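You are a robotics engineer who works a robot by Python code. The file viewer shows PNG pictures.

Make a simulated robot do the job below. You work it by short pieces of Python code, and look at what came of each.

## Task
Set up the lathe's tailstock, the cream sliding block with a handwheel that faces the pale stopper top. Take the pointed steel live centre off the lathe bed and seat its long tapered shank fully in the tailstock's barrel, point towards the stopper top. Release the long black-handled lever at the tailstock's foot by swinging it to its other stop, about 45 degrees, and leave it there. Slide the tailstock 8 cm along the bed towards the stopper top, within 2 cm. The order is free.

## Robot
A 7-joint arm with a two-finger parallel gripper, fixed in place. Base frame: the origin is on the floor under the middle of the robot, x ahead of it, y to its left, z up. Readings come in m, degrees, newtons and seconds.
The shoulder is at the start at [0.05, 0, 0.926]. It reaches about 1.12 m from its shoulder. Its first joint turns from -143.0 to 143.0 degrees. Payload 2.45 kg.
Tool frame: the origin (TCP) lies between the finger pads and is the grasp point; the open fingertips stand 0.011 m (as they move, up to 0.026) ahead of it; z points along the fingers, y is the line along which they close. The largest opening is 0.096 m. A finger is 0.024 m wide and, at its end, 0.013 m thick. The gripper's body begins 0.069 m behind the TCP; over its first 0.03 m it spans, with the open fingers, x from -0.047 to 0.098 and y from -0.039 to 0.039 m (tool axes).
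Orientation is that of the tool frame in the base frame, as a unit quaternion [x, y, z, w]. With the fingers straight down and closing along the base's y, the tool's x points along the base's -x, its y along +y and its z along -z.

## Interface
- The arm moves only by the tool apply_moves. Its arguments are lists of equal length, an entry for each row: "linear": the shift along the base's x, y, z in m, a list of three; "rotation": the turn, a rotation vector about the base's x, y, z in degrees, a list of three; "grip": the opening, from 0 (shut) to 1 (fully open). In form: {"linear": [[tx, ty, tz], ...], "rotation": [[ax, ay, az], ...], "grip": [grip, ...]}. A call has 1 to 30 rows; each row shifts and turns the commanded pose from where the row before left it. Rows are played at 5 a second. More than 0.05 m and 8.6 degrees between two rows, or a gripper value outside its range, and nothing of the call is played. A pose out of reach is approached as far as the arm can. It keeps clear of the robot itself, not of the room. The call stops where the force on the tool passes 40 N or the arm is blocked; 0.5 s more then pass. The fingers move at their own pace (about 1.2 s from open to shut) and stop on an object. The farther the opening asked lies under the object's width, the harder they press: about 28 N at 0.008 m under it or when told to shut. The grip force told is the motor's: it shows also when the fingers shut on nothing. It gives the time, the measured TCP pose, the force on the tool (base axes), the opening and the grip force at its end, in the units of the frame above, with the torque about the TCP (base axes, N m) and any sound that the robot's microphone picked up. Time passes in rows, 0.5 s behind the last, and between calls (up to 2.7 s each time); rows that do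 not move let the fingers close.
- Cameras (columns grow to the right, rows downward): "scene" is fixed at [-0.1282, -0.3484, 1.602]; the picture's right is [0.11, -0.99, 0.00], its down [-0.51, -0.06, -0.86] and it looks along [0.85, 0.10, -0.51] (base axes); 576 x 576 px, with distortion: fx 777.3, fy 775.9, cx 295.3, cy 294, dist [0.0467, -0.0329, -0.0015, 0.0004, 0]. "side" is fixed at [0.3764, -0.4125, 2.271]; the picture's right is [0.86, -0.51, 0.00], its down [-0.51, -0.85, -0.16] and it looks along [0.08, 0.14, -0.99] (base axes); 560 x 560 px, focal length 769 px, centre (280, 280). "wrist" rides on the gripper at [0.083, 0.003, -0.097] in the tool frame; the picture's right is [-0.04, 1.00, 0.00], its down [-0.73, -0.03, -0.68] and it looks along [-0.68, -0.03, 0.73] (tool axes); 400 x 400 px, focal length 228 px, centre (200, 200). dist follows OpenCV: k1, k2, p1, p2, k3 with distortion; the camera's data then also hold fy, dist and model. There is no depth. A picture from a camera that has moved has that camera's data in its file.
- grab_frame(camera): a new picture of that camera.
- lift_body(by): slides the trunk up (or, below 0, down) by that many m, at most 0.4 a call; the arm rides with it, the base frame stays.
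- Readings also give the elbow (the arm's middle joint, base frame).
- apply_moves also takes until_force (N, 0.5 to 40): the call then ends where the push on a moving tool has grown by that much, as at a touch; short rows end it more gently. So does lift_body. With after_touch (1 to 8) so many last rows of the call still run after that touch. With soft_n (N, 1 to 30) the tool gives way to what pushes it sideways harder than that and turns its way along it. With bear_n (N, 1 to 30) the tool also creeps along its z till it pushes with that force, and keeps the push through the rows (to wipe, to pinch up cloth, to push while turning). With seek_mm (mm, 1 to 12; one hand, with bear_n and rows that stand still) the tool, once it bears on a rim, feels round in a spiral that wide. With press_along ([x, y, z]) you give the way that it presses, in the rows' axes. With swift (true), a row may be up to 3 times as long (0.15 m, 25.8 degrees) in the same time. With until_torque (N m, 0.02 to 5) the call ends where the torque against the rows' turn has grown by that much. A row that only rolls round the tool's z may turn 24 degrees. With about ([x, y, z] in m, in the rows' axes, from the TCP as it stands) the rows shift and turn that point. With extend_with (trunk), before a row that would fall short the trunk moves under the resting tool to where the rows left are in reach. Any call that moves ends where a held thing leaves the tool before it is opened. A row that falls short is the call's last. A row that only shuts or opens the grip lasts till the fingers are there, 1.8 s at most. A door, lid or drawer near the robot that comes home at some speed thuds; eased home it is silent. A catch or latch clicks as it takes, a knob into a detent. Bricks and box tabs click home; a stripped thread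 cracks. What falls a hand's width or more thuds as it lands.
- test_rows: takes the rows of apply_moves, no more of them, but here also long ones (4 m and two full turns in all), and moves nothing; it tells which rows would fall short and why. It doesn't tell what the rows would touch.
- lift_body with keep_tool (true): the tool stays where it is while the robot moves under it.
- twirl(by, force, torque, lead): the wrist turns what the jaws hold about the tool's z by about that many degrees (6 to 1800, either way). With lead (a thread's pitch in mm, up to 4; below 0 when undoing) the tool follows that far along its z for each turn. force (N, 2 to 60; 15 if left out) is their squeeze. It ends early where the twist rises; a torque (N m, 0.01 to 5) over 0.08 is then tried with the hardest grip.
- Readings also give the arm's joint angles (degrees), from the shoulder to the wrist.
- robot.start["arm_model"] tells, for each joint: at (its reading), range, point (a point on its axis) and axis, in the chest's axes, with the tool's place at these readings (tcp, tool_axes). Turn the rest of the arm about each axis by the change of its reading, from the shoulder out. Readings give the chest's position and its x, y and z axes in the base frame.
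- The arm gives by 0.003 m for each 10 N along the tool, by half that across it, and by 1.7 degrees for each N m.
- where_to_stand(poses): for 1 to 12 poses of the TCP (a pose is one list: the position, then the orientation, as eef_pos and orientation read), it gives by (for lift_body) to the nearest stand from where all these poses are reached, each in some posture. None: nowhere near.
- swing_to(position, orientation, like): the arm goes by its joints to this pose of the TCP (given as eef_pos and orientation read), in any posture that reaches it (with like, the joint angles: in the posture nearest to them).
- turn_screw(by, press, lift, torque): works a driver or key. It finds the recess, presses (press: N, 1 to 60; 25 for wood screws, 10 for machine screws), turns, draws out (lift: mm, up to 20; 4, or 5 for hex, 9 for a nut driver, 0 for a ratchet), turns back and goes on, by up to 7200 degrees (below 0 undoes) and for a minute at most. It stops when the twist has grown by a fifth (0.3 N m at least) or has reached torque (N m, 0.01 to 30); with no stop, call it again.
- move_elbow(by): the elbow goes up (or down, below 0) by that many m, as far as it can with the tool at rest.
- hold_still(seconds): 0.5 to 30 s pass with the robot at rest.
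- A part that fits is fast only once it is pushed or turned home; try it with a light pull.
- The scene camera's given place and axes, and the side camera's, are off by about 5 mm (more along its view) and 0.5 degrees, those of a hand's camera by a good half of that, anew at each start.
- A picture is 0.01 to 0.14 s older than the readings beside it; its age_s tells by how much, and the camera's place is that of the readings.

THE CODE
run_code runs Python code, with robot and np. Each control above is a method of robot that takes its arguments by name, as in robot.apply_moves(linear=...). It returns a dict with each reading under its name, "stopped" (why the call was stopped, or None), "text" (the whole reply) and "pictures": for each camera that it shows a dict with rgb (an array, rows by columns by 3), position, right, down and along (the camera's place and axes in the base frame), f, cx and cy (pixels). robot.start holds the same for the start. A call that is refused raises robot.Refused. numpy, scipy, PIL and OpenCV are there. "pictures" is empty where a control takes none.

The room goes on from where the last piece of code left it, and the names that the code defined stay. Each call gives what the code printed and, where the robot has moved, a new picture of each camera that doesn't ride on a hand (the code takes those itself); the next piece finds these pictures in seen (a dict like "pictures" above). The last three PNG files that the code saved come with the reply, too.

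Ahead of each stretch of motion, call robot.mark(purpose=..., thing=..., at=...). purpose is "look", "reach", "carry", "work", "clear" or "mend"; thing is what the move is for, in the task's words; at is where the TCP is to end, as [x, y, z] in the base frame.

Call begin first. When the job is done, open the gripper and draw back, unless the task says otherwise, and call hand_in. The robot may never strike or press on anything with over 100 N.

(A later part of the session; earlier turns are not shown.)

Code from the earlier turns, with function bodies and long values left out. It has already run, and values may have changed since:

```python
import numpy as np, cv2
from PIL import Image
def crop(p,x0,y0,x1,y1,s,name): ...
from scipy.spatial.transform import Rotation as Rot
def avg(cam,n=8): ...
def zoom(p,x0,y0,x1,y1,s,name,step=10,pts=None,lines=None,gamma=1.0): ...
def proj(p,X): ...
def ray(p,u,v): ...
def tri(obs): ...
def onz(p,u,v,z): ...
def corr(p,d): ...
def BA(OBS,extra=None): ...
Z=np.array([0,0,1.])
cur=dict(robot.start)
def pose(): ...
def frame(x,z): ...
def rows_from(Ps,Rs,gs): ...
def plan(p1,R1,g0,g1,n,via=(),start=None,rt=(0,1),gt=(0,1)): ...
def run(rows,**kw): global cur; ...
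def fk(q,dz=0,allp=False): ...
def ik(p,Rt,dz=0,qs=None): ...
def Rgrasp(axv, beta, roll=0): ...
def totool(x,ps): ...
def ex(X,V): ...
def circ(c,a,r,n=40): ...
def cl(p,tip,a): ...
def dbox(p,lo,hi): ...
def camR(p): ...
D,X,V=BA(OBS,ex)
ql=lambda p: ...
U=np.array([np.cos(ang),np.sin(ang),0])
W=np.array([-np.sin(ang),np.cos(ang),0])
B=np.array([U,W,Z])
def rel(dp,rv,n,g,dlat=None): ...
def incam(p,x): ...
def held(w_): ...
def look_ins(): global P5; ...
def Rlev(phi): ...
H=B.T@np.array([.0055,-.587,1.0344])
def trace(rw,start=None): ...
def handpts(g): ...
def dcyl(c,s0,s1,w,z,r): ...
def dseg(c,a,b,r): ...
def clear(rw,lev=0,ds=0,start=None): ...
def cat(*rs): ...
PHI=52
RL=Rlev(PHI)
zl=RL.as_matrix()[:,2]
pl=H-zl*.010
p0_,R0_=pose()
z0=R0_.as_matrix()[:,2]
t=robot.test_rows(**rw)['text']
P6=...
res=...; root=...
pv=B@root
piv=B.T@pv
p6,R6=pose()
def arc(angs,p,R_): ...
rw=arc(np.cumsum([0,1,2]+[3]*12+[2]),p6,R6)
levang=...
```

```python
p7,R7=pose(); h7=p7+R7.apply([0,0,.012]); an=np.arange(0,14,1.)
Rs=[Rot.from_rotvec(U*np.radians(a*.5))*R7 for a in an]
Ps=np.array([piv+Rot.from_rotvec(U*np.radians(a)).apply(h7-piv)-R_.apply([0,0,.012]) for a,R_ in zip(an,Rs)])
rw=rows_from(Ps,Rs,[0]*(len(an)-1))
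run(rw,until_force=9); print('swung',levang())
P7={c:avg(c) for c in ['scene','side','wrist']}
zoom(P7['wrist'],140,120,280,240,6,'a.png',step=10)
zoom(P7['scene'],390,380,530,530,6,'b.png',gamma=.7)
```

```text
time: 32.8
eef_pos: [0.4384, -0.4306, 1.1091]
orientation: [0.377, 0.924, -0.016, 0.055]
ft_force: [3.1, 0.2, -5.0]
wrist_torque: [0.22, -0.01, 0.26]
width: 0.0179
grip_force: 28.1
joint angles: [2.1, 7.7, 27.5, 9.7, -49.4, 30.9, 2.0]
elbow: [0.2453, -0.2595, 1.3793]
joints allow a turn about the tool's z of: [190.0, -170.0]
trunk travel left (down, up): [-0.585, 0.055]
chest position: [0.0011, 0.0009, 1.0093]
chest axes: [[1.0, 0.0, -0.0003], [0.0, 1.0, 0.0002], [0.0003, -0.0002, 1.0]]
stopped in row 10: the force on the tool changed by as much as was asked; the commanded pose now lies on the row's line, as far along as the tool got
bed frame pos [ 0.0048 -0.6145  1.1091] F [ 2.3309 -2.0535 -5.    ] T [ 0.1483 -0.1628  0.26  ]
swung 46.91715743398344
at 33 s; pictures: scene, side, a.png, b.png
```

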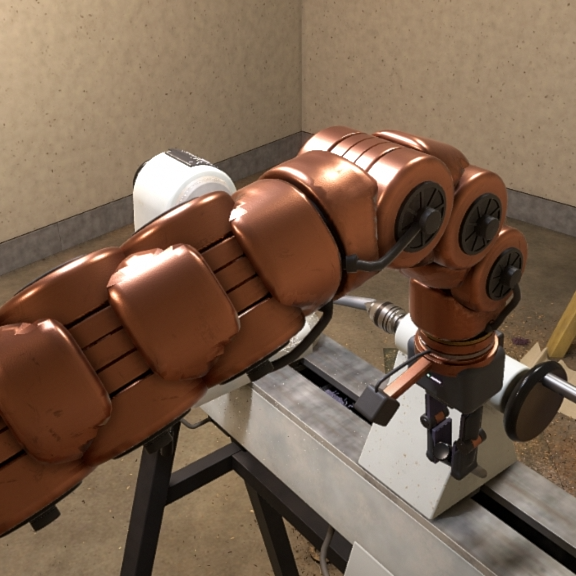

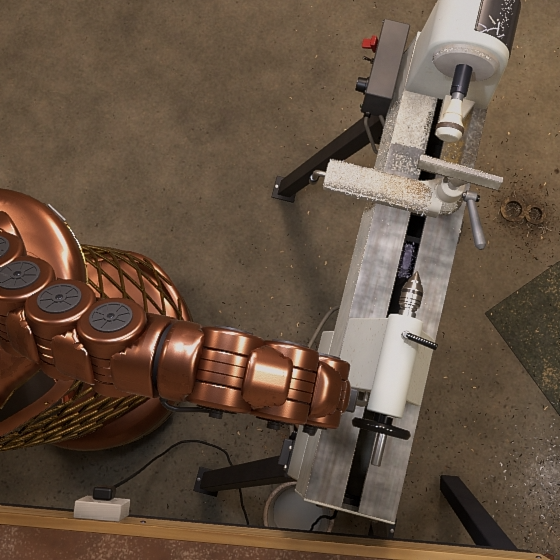

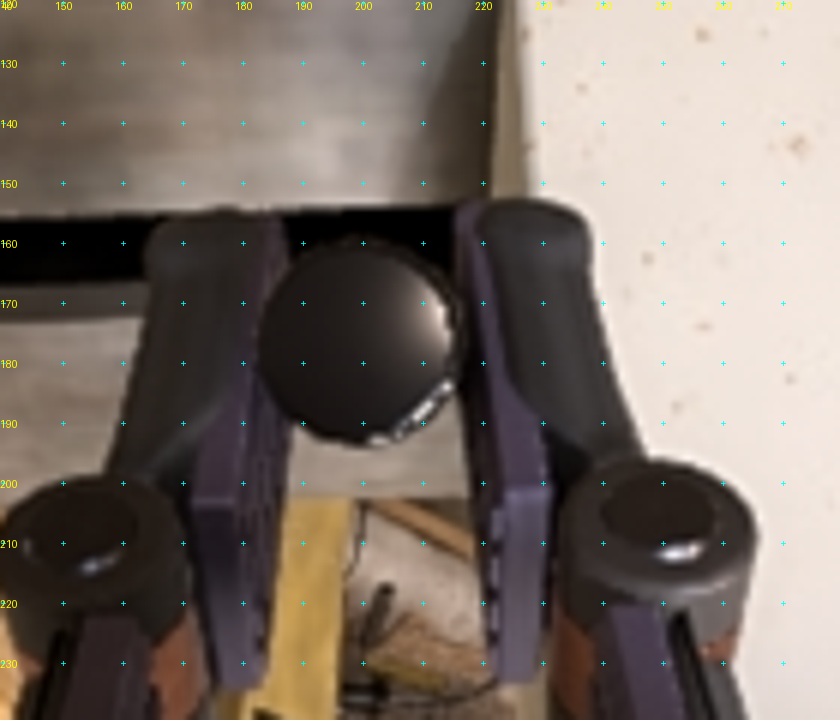

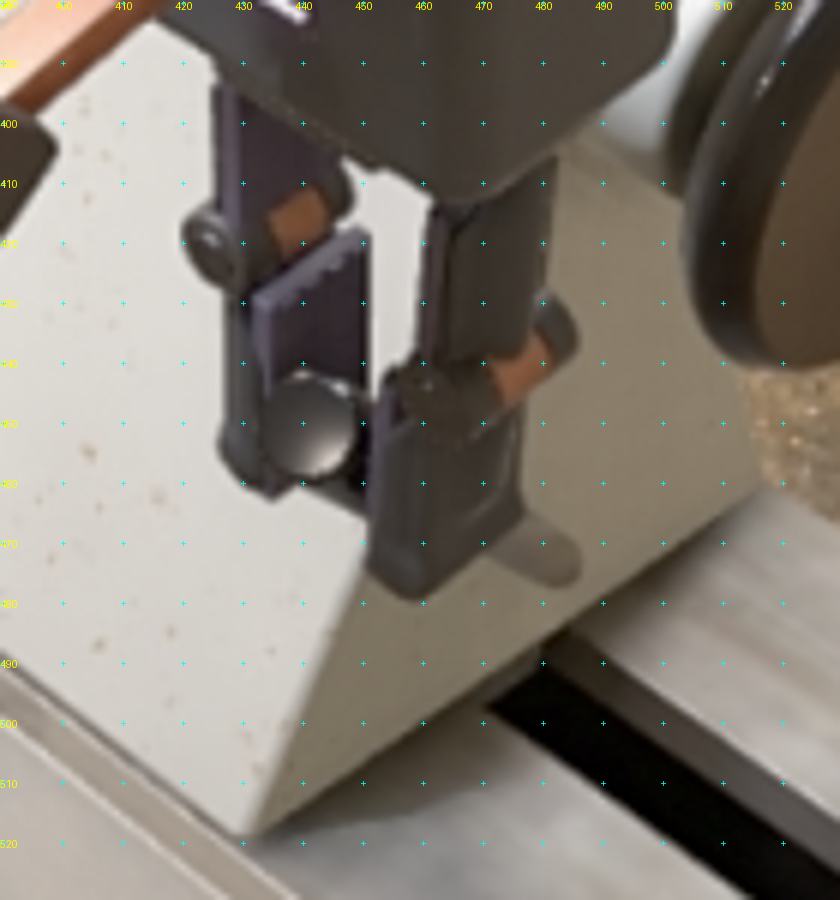

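```python
le,res=tri([(V['scene'],np.array([440.7,450.5])),(corr(P7['wrist'],D[2]),np.array([199.3,176.5]))]); a=B@(le-piv); print(B@le,res,np.degrees(np.arctan2(a[2],a[1])),np.hypot(a[1],a[2]))
RH=Rgrasp(U,0,22); zh=RH.as_matrix()[:,2]; HH=B.T@np.array([.062,-.699,1.138]); ph=HH-zh*.012
p0_,R0_=pose()
rw=plan(ph,RH,.35,.78,21,via=[p0_+Z*.11+W*.035,ph-zh*.12],rt=(.13,.95),gt=(.25,.6))
print(np.linalg.norm(rw['rotation'],axis=1).max())
rw=plan(ph,RH,.35,.78,24,via=[p0_+Z*.11+W*.035,ph-zh*.12],rt=(.12,.86),gt=(.25,.6))
print(np.linalg.norm(rw['rotation'],axis=1).max())
clear(rw,lev=46,ds=-.0015)
print(robot.test_rows(**cat(rw,dict(linear=[(U*.021).tolist()]*4+[(-zh*.04).tolist()]*2,rotation=[[0,0,0]]*6,grip=[0]*6)))['text'])
```

```text
[ 0.005  -0.5999  1.1131] [array([ 0.1, -0.2]), array([-0. , -0.5])] 45.43264328232657 0.11136295125976843
8.324911775350275
8.067360836337325
[ 0.0048 -0.614   1.1105] [ 40. 112.  20.  76.  39.   6.]
[ 0.0048 -0.6128  1.1147] [ 44. 114.  24.  77.  42.   7.]
[ 0.005  -0.6109  1.1214] [ 51. 117.  30.  79.  47.   6.]
[ 0.0055 -0.6088  1.1303] [ 53. 119.  34.  83.  52.   6.]
[ 0.0065 -0.6069  1.1409] [ 53. 121.  35.  88.  57.   3.]
[ 0.0081 -0.6055  1.1527] [ 51. 122.  36.  95.  61.   6.]
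[ 0.0105 -0.605   1.1651] [ 48. 118.  38.  94.  65.  17.]
[ 0.0137 -0.6059  1.1774] [ 47. 114.  41.  89.  66.  28.]
[ 0.0178 -0.6083  1.1889] [ 46. 110.  45.  81.  65.  38.]
[ 0.0225 -0.6122  1.1988] [ 46. 106.  49.  73.  66.  47.]
[ 0.0278 -0.6177  1.2067] [47. 99. 53. 67. 73. 54.]
[ 0.0334 -0.6245  1.2121] [49. 94. 56. 57. 79. 58.]
[ 0.039  -0.6323  1.2146] [50. 90. 57. 49. 84. 62.]
[ 0.0442 -0.6408  1.2142] [49. 88. 58. 43. 87. 61.]
[ 0.049  -0.6495  1.211 ] [45. 86. 58. 38. 80. 60.]
[ 0.0531 -0.6581  1.2053] [39. 84. 58. 33. 71. 58.]
[ 0.0563 -0.6662  1.1975] [32. 80. 59. 28. 62. 57.]
[ 0.0587 -0.6735  1.1885] [25. 78. 61. 25. 52. 57.]
[ 0.0603 -0.6799  1.1788] [19. 75. 63. 25. 43. 57.]
[ 0.0613 -0.6852  1.1695] [15. 74. 65. 25. 34. 56.]
[ 0.0618 -0.6893  1.1612] [13. 73. 58. 24. 27. 54.]
[ 0.062  -0.6922  1.1547] [12. 73. 52. 26. 22. 53.]
[ 0.062  -0.6939  1.1505] [13. 73. 48. 25. 19. 52.]
[ 0.062  -0.6945  1.1491] [13. 73. 47. 25. 17. 51.]
every row is in reach
at 33 s; pictures: scene, side
```

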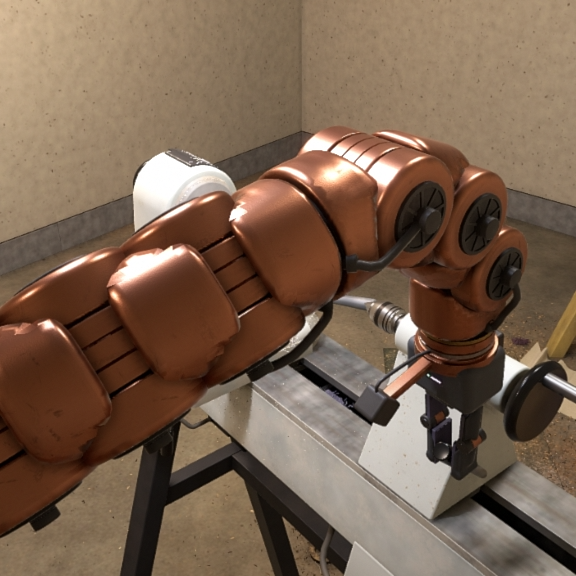

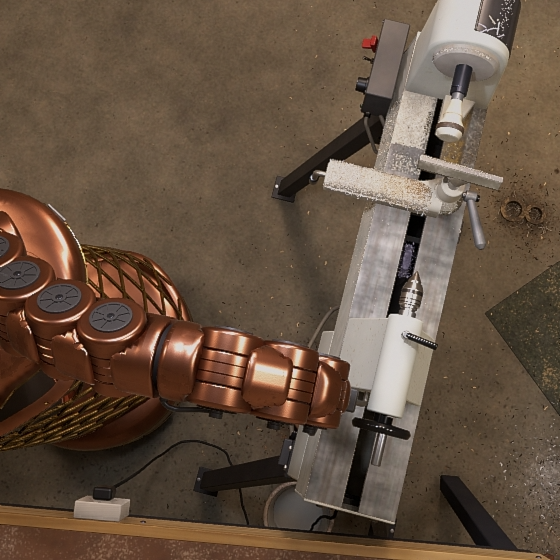

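```python
robot.mark(purpose='clear',thing='long black-handled lever',at=pose()[0].tolist())
run(dict(linear=[[0,0,0]],rotation=[[0,0,0]],grip=[.45]))
p0_,R0_=pose()
rw=plan(ph,RH,.45,.78,23,via=[p0_+Z*.12+W*.04,ph-zh*.12],rt=(.16,.92),gt=(.2,.55))
t=robot.test_rows(**rw)['text']; print(t,np.linalg.norm(rw['rotation'],axis=1).max())
if t.startswith('every') and cur['width']>.038:
    robot.mark(purpose='reach',thing='tailstock',at=ph.tolist())
    run(rw); print('target',B@ph,RH.as_quat())
    P8={c:avg(c) for c in ['scene','side','wrist']}
    w8=corr(P8['wrist'],D[2])
    zoom(P8['wrist'],60,20,360,330,3,'a.png',step=20,lines=[proj(w8,circ(HH,U,.025))])
    zoom(P8['scene'],340,260,576,540,4,'b.png',step=20)
```

```text
time: 34.0
eef_pos: [0.4383, -0.4307, 1.109]
orientation: [0.376, 0.925, -0.015, 0.055]
ft_force: [0.2, -0.8, -0.4]
mean force: [0.33, -0.07, -0.04]
wrist_torque: [0.02, 0.01, 0.02]
width: 0.0437
grip_force: 0.1
joint angles: [2.0, 7.8, 27.6, 9.6, -49.2, 31.0, 1.7]
elbow: [0.2449, -0.257, 1.3776]
joints allow a turn about the tool's z of: [190.0, -170.0]
trunk travel left (down, up): [-0.585, 0.055]
chest position: [0.0008, 0.001, 1.0092]
chest axes: [[1.0, -0.0001, 0.0], [0.0001, 1.0, 0.0001], [0.0, -0.0001, 1.0]]
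bed frame pos [ 0.0046 -0.6145  1.109 ] F [-0.4251 -0.7066 -0.4   ] T [ 0.0212 -0.0071  0.02  ]
every row is in reach 8.215971495156914
time: 39.0
eef_pos: [0.5344, -0.4457, 1.1513]
orientation: [0.909, 0.374, 0.071, 0.169]
ft_force: [0.1, -0.2, 0.9]
wrist_torque: [0.0, 0.02, 0.03]
width: 0.0743
grip_force: 0.1
joint angles: [-21.2, 14.2, 31.7, -2.7, -42.5, 32.1, 78.4]
elbow: [0.3463, -0.1917, 1.3376]
joints allow a turn about the tool's z of: [100.0, -260.0]
trunk travel left (down, up): [-0.585, 0.055]
chest position: [0.0009, 0.0011, 1.0088]
chest axes: [[1.0, 0.0, -0.0001], [0.0, 1.0, 0.0], [0.0001, 0.0, 1.0]]
bed frame pos [ 0.0619 -0.6931  1.1513] F [-0.071 -0.212  0.9  ] T [0.0142 0.0141 0.03  ]
target [ 0.062  -0.6945  1.1491] [0.9067 0.3762 0.0731 0.1762]
at 39 s; pictures: scene, side, a.png, b.png
```

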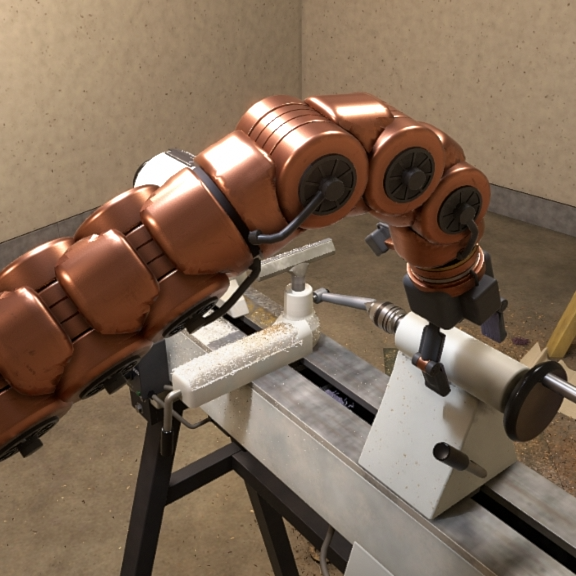

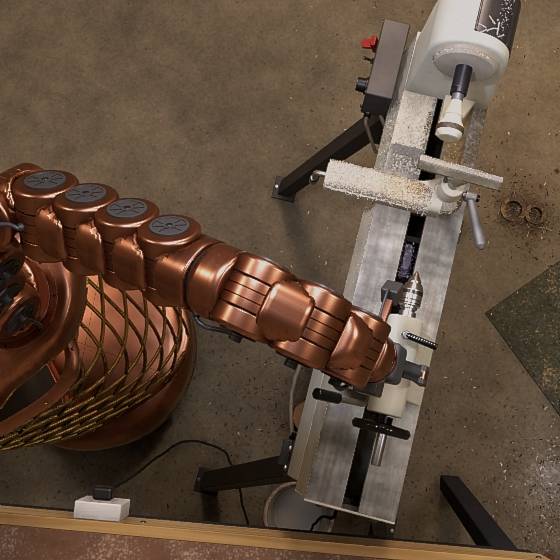

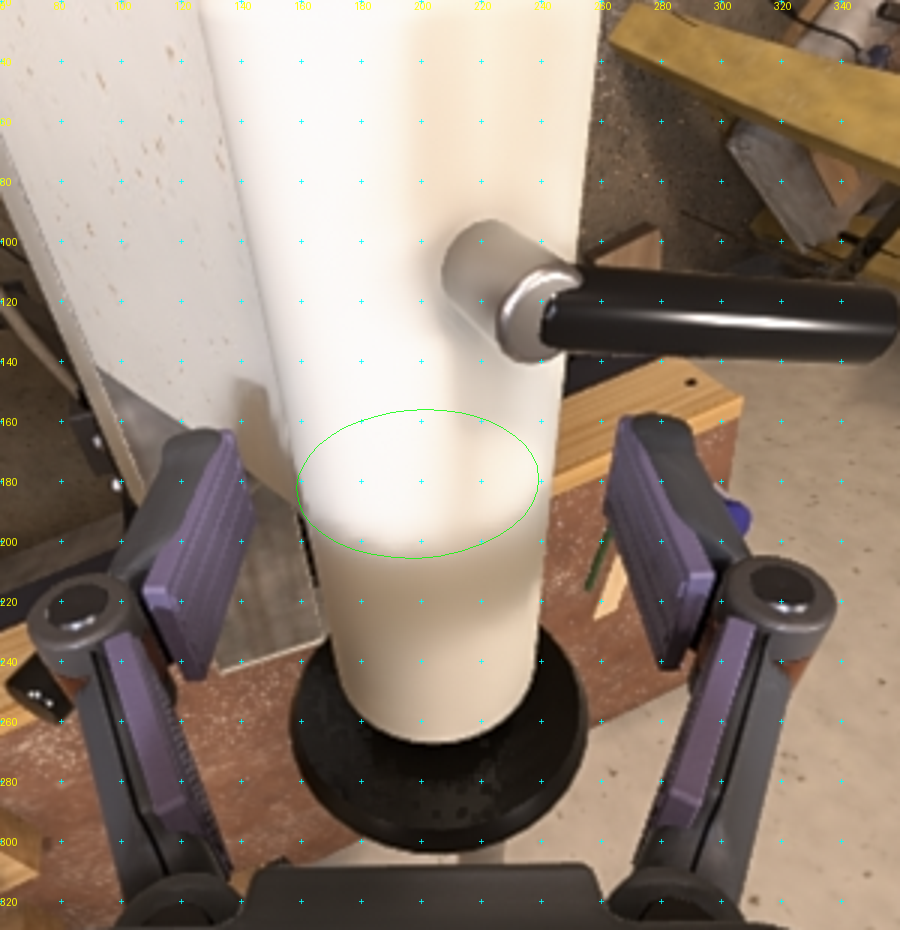

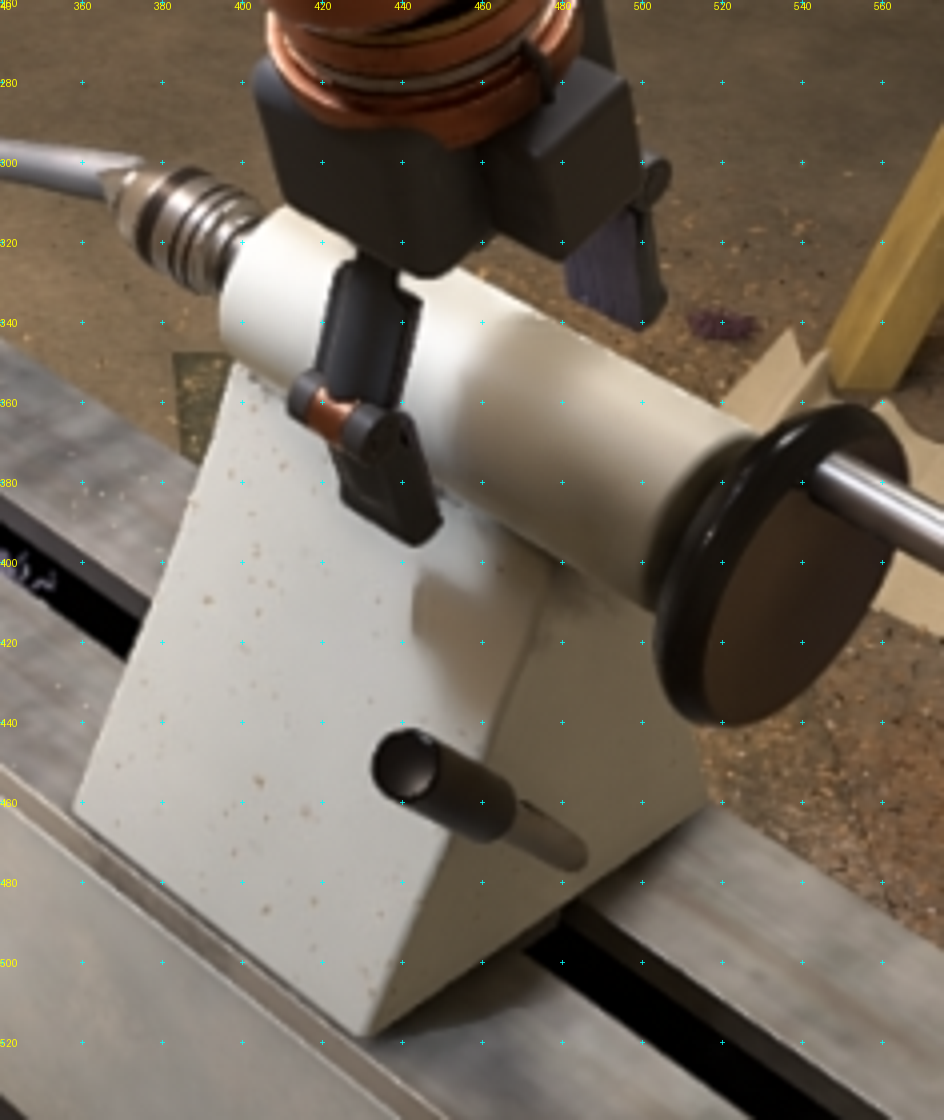

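```python
robot.mark(purpose='work',thing='tailstock',at=(ph+U*.0815).tolist())
run(dict(linear=[(zh*.003).tolist(),[0,0,0]],rotation=[[0,0,0]]*2,grip=[.65,0]))
if .045<cur['width']<.056 and not cur['stopped']:
    run(rel(U*.084,[0,0,0],13,0))
P9={c:avg(c) for c in ['scene','side','wrist']}
zoom(P9['scene'],260,220,540,500,4,'a.png',step=10)
zoom(P9['side'],310,190,470,430,5,'b.png',step=10)
```

```text
time: 40.0
eef_pos: [0.5357, -0.4471, 1.1479]
orientation: [0.909, 0.375, 0.071, 0.17]
ft_force: [2.6, -4.2, -0.4]
wrist_torque: [-0.32, -0.11, 0.0]
width: 0.0516
grip_force: 28.1
joint angles: [-21.6, 14.2, 32.0, -2.7, -42.6, 31.9, 78.1]
elbow: [0.3489, -0.1895, 1.3347]
joints allow a turn about the tool's z of: [100.0, -260.0]
trunk travel left (down, up): [-0.585, 0.055]
chest position: [0.0009, 0.0009, 1.0088]
chest axes: [[1.0, -0.0001, -0.0001], [0.0001, 1.0, 0.0002], [0.0001, -0.0002, 1.0]]
bed frame pos [ 0.0618 -0.695   1.1479] F [-1.1372 -4.8069 -0.4   ] T [-0.3039  0.1489  0.    ]
time: 43.0
eef_pos: [0.5922, -0.3909, 1.1493]
orientation: [0.909, 0.374, 0.067, 0.173]
ft_force: [-5.2, -6.0, -0.3]
wrist_torque: [0.0, 0.24, 0.26]
width: 0.0516
grip_force: 27.4
joint angles: [-25.3, 16.5, 30.5, -3.6, -38.8, 32.7, 84.2]
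elbow: [0.388, -0.1472, 1.3254]
joints allow a turn about the tool's z of: [90.0, -270.0]
trunk travel left (down, up): [-0.585, 0.055]
chest position: [0.0006, 0.0007, 1.0088]
chest axes: [[1.0, 0.0, 0.0002], [0.0, 1.0, 0.0004], [-0.0002, -0.0004, 1.0]]
bed frame pos [ 0.1415 -0.6953  1.1493] F [-7.9203 -0.556  -0.3   ] T [0.1699 0.1695 0.26  ]
at 43 s; pictures: scene, side, a.png, b.png
```

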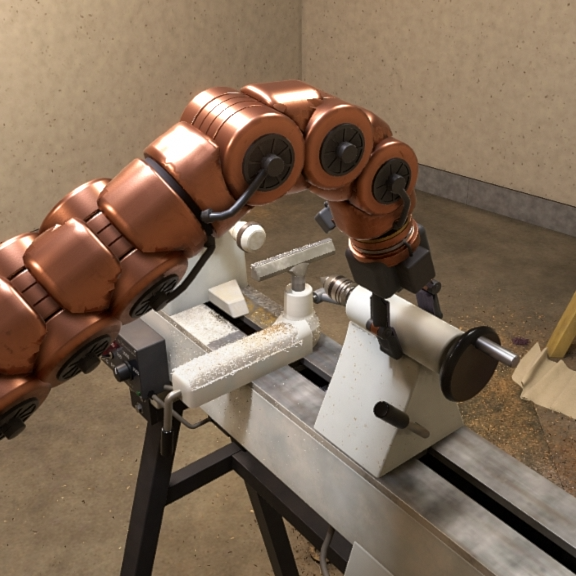

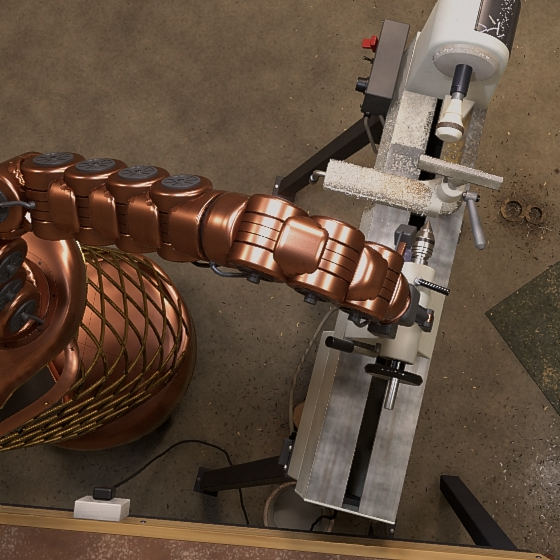

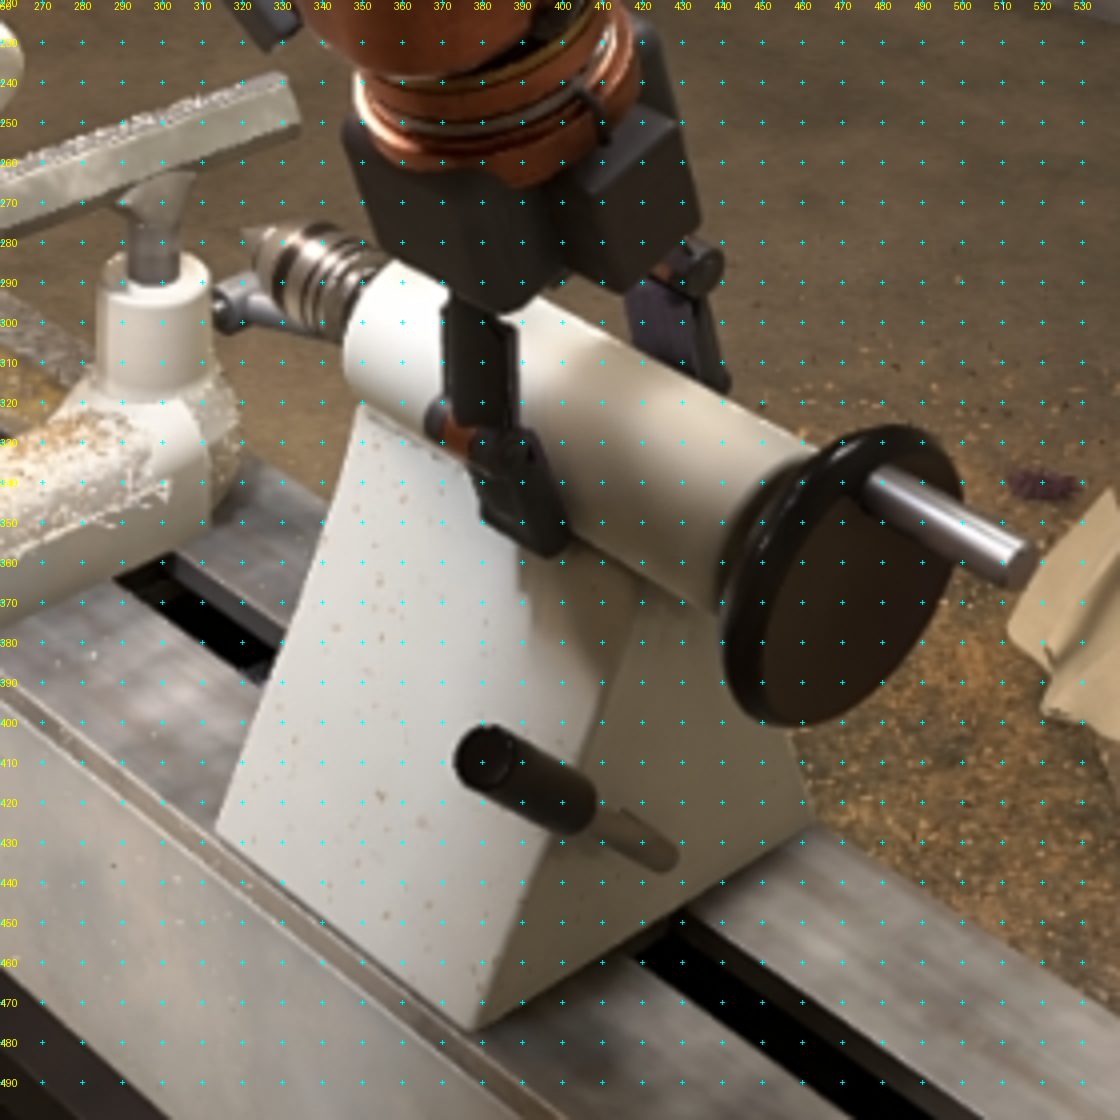

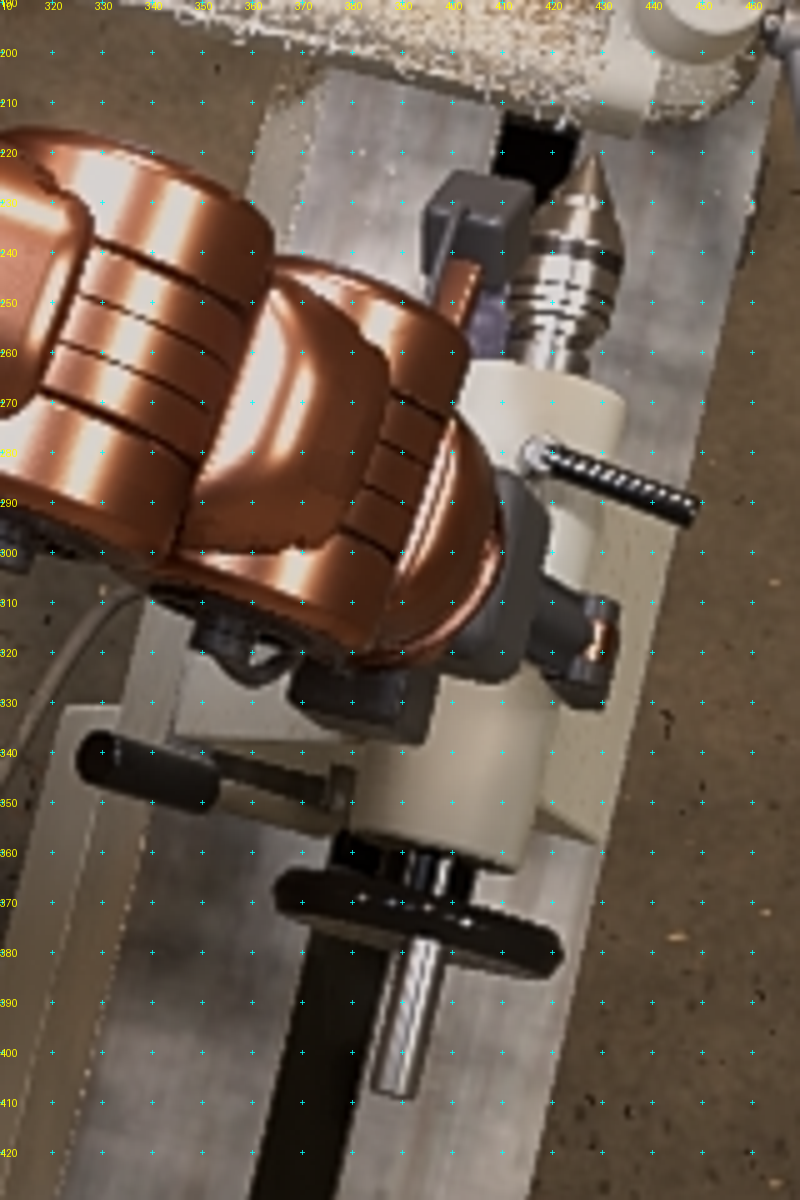

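```python
d1=B@(onz(V['scene'],313.3,427,.986)-onz(V['scene'],357.3,461,.986)); d2=B@(onz(V['side'],448.3,291.8,1.189)-onz(V['side'],436,345.7,1.189)); print('travel',d1,d2)
if abs(d1[0]-.08)<.008 and abs(d2[0]-.08)<.008:
    p0_,R0_=pose(); pe=p0_-zh*.11+W*.07
    r1=dict(linear=[(-U*.003).tolist(),[0,0,0]],rotation=[[0,0,0]]*2,grip=[0,.8])
    rw=plan(pe,Rot.from_rotvec(-U*np.radians(8))*R0_,.8,1,11,via=[p0_-zh*.10],rt=(.3,1),gt=(0,.5))
    t=robot.test_rows(**cat(r1,rw))['text']; print(t); clear(rw,lev=46,ds=.079)
    if t.startswith('every'):
        robot.mark(purpose='clear',thing='tailstock',at=pe.tolist())
        run(cat(r1,rw))
        PA={c:avg(c) for c in ['scene','side','wrist']}
        zoom(PA['scene'],260,220,540,500,4,'a.png',step=10)
        zoom(PA['side'],310,190,470,430,5,'b.png',step=10)
        zoom(PA['wrist'],0,0,400,330,2,'c.png',step=0)
```

```text
travel [0.0778 0.0008 0.    ] [ 0.0787 -0.0004  0.    ]
every row is in reach
[ 0.1415 -0.6938  1.153 ] [14. 74. 50. 27. 23. 51.]
[ 0.1415 -0.6892  1.1635] [19. 76. 60. 25. 33. 53.]
[ 0.1415 -0.6813  1.1788] [27. 80. 65. 25. 49. 56.]
[ 0.1415 -0.6703  1.1964] [41. 87. 68. 31. 67. 61.]
[ 0.1415 -0.6565  1.2135] [58. 97. 75. 47. 88. 71.]
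[ 0.1415 -0.6407  1.228 ] [ 74. 109.  84.  64. 109.  82.]
[ 0.1415 -0.6241  1.2387] [ 89. 121.  95.  78. 127.  93.]
[ 0.1415 -0.6085  1.2456] [102. 131. 104.  91. 137. 102.]
[ 0.1415 -0.5956  1.2493] [111. 139. 112. 101. 142. 109.]
[ 0.1415 -0.5871  1.2509] [117. 145. 116. 107. 144. 113.]
[ 0.1415 -0.5841  1.2513] [119. 146. 118. 109. 145. 115.]
time: 46.5
eef_pos: [0.5146, -0.3103, 1.2504]
orientation: [0.895, 0.367, 0.099, 0.232]
ft_force: [0.0, -0.2, 0.2]
wrist_torque: [0.03, 0.01, 0.02]
width: 0.096
grip_force: 0.1
joint angles: [-66.3, 11.4, 34.3, -13.5, -71.7, 34.0, 72.1]
elbow: [0.3385, -0.0277, 1.377]
joints allow a turn about the tool's z of: [100.0, -250.0]
trunk travel left (down, up): [-0.585, 0.055]
chest position: [0.0008, 0.0011, 1.0094]
chest axes: [[1.0, 0.0, 0.0], [0.0, 1.0, -0.0001], [0.0, 0.0001, 1.0]]
bed frame pos [ 0.1437 -0.5835  1.2504] F [-0.1416 -0.1412  0.2   ] T [ 0.0283 -0.0142  0.02  ]
at 46 s; pictures: scene, side, a.png, b.png, c.png
```

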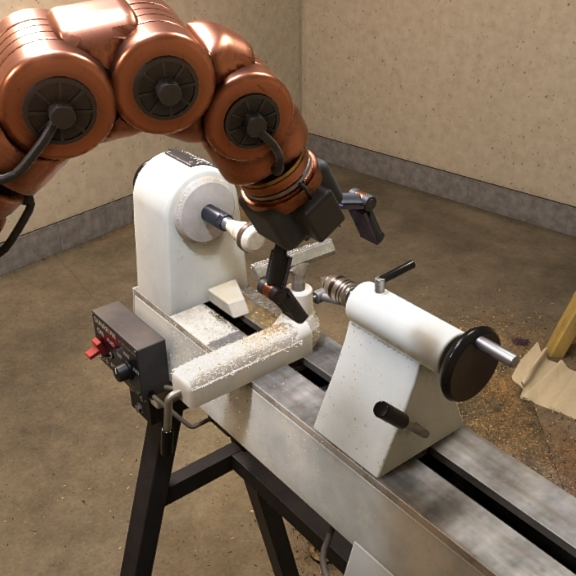

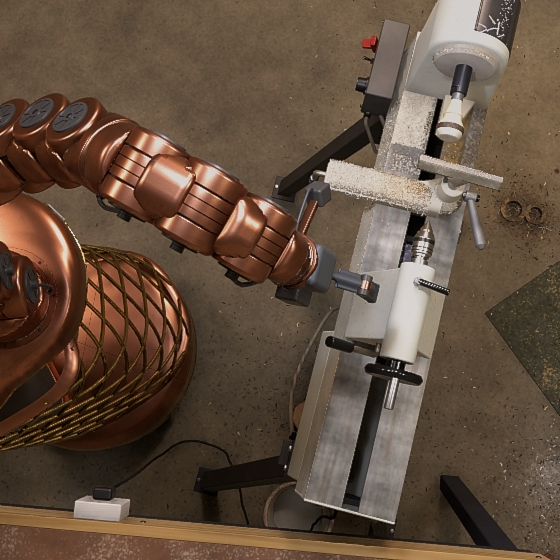

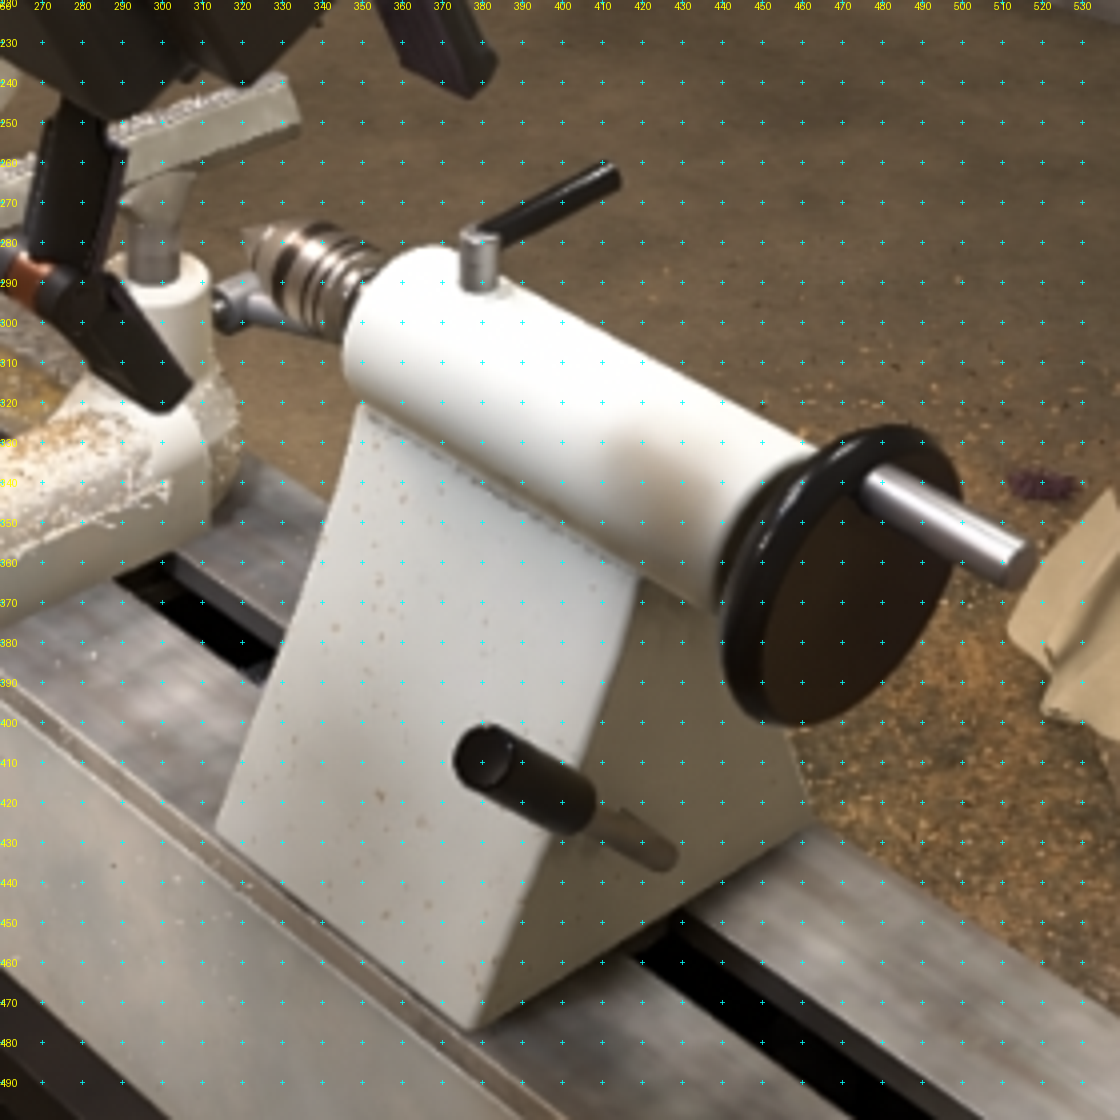

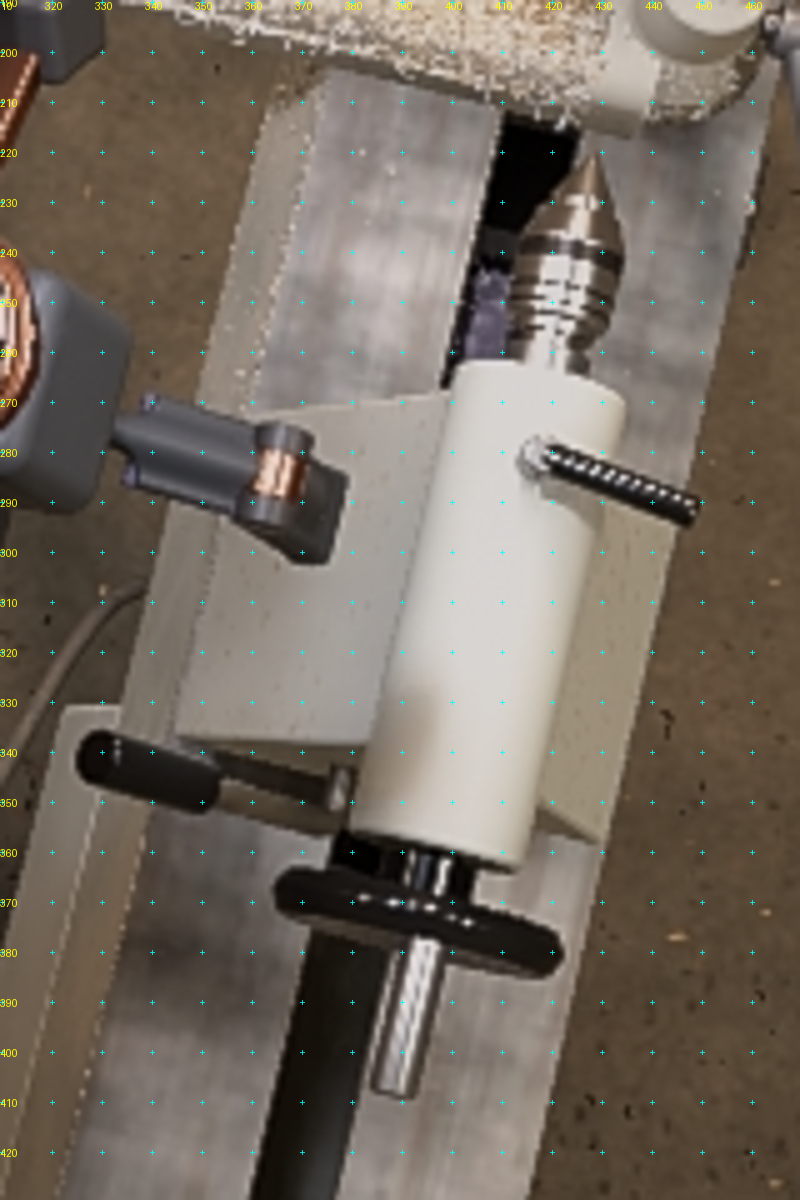

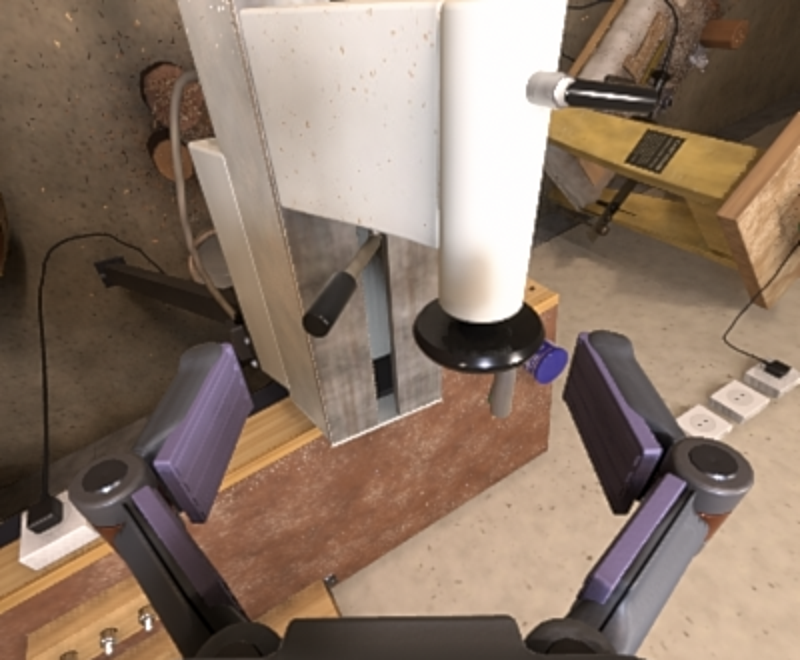

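```python
le,res=tri([(V['scene'],np.array([380,408.7])),(V['side'],np.array([328.5,340.7]))]); a=B@(le-piv); print('lever',np.degrees(np.arctan2(a[2],a[1])),res)
print('tip travel',B@(onz(V['side'],428.2,219,1.138)-onz(V['side'],416.7,269.5,1.138)))
print('tailstock travel',B@(tri([(V['scene'],np.array([379.3,278])),(V['side'],np.array([417,280.7]))])[0]-X['lock_top']))
```

```text
lever 45.082143964525756 [array([0., 0.]), array([-0., -0.])]
tip travel [0.0795 0.0002 0.    ]
tailstock travel [0.0775 0.0005 0.0005]
at 46 s; pictures: none, as the robot has not moved
```

```python
from scipy.ndimage import map_coordinates
def strip(P_,ds):
    s,w=np.meshgrid(np.arange(.10,.235,.00015)+ds,np.arange(-.73,-.668,.00015))
    uv=proj(V['side'],np.c_[s.ravel(),w.ravel(),np.full(s.size,1.152)]@B)
    return np.stack([map_coordinates(P_['side']['rgb'][...,c],uv.T[::-1],order=3).reshape(s.shape) for c in range(3)],-1)
Image.fromarray(np.clip(np.vstack([strip(P6,0),strip(PA,.078)]),0,255).astype(np.uint8)).save('a.png')
```

```text
at 46 s; pictures: a.png
```

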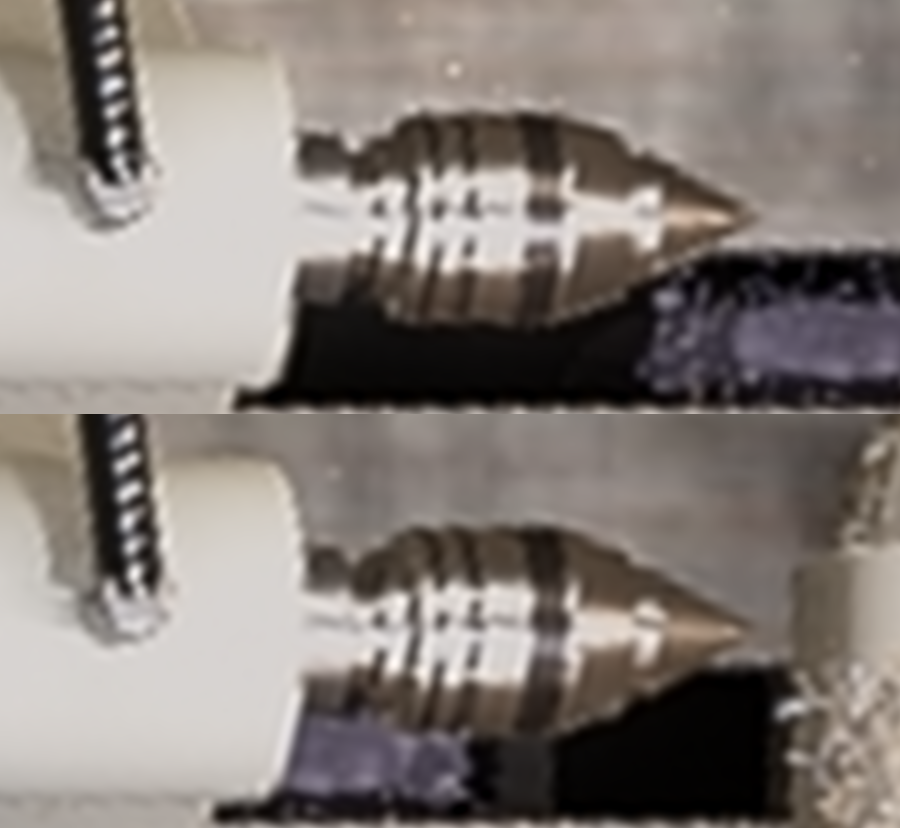

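Request:
hand_in()

```text
Handed in.
```

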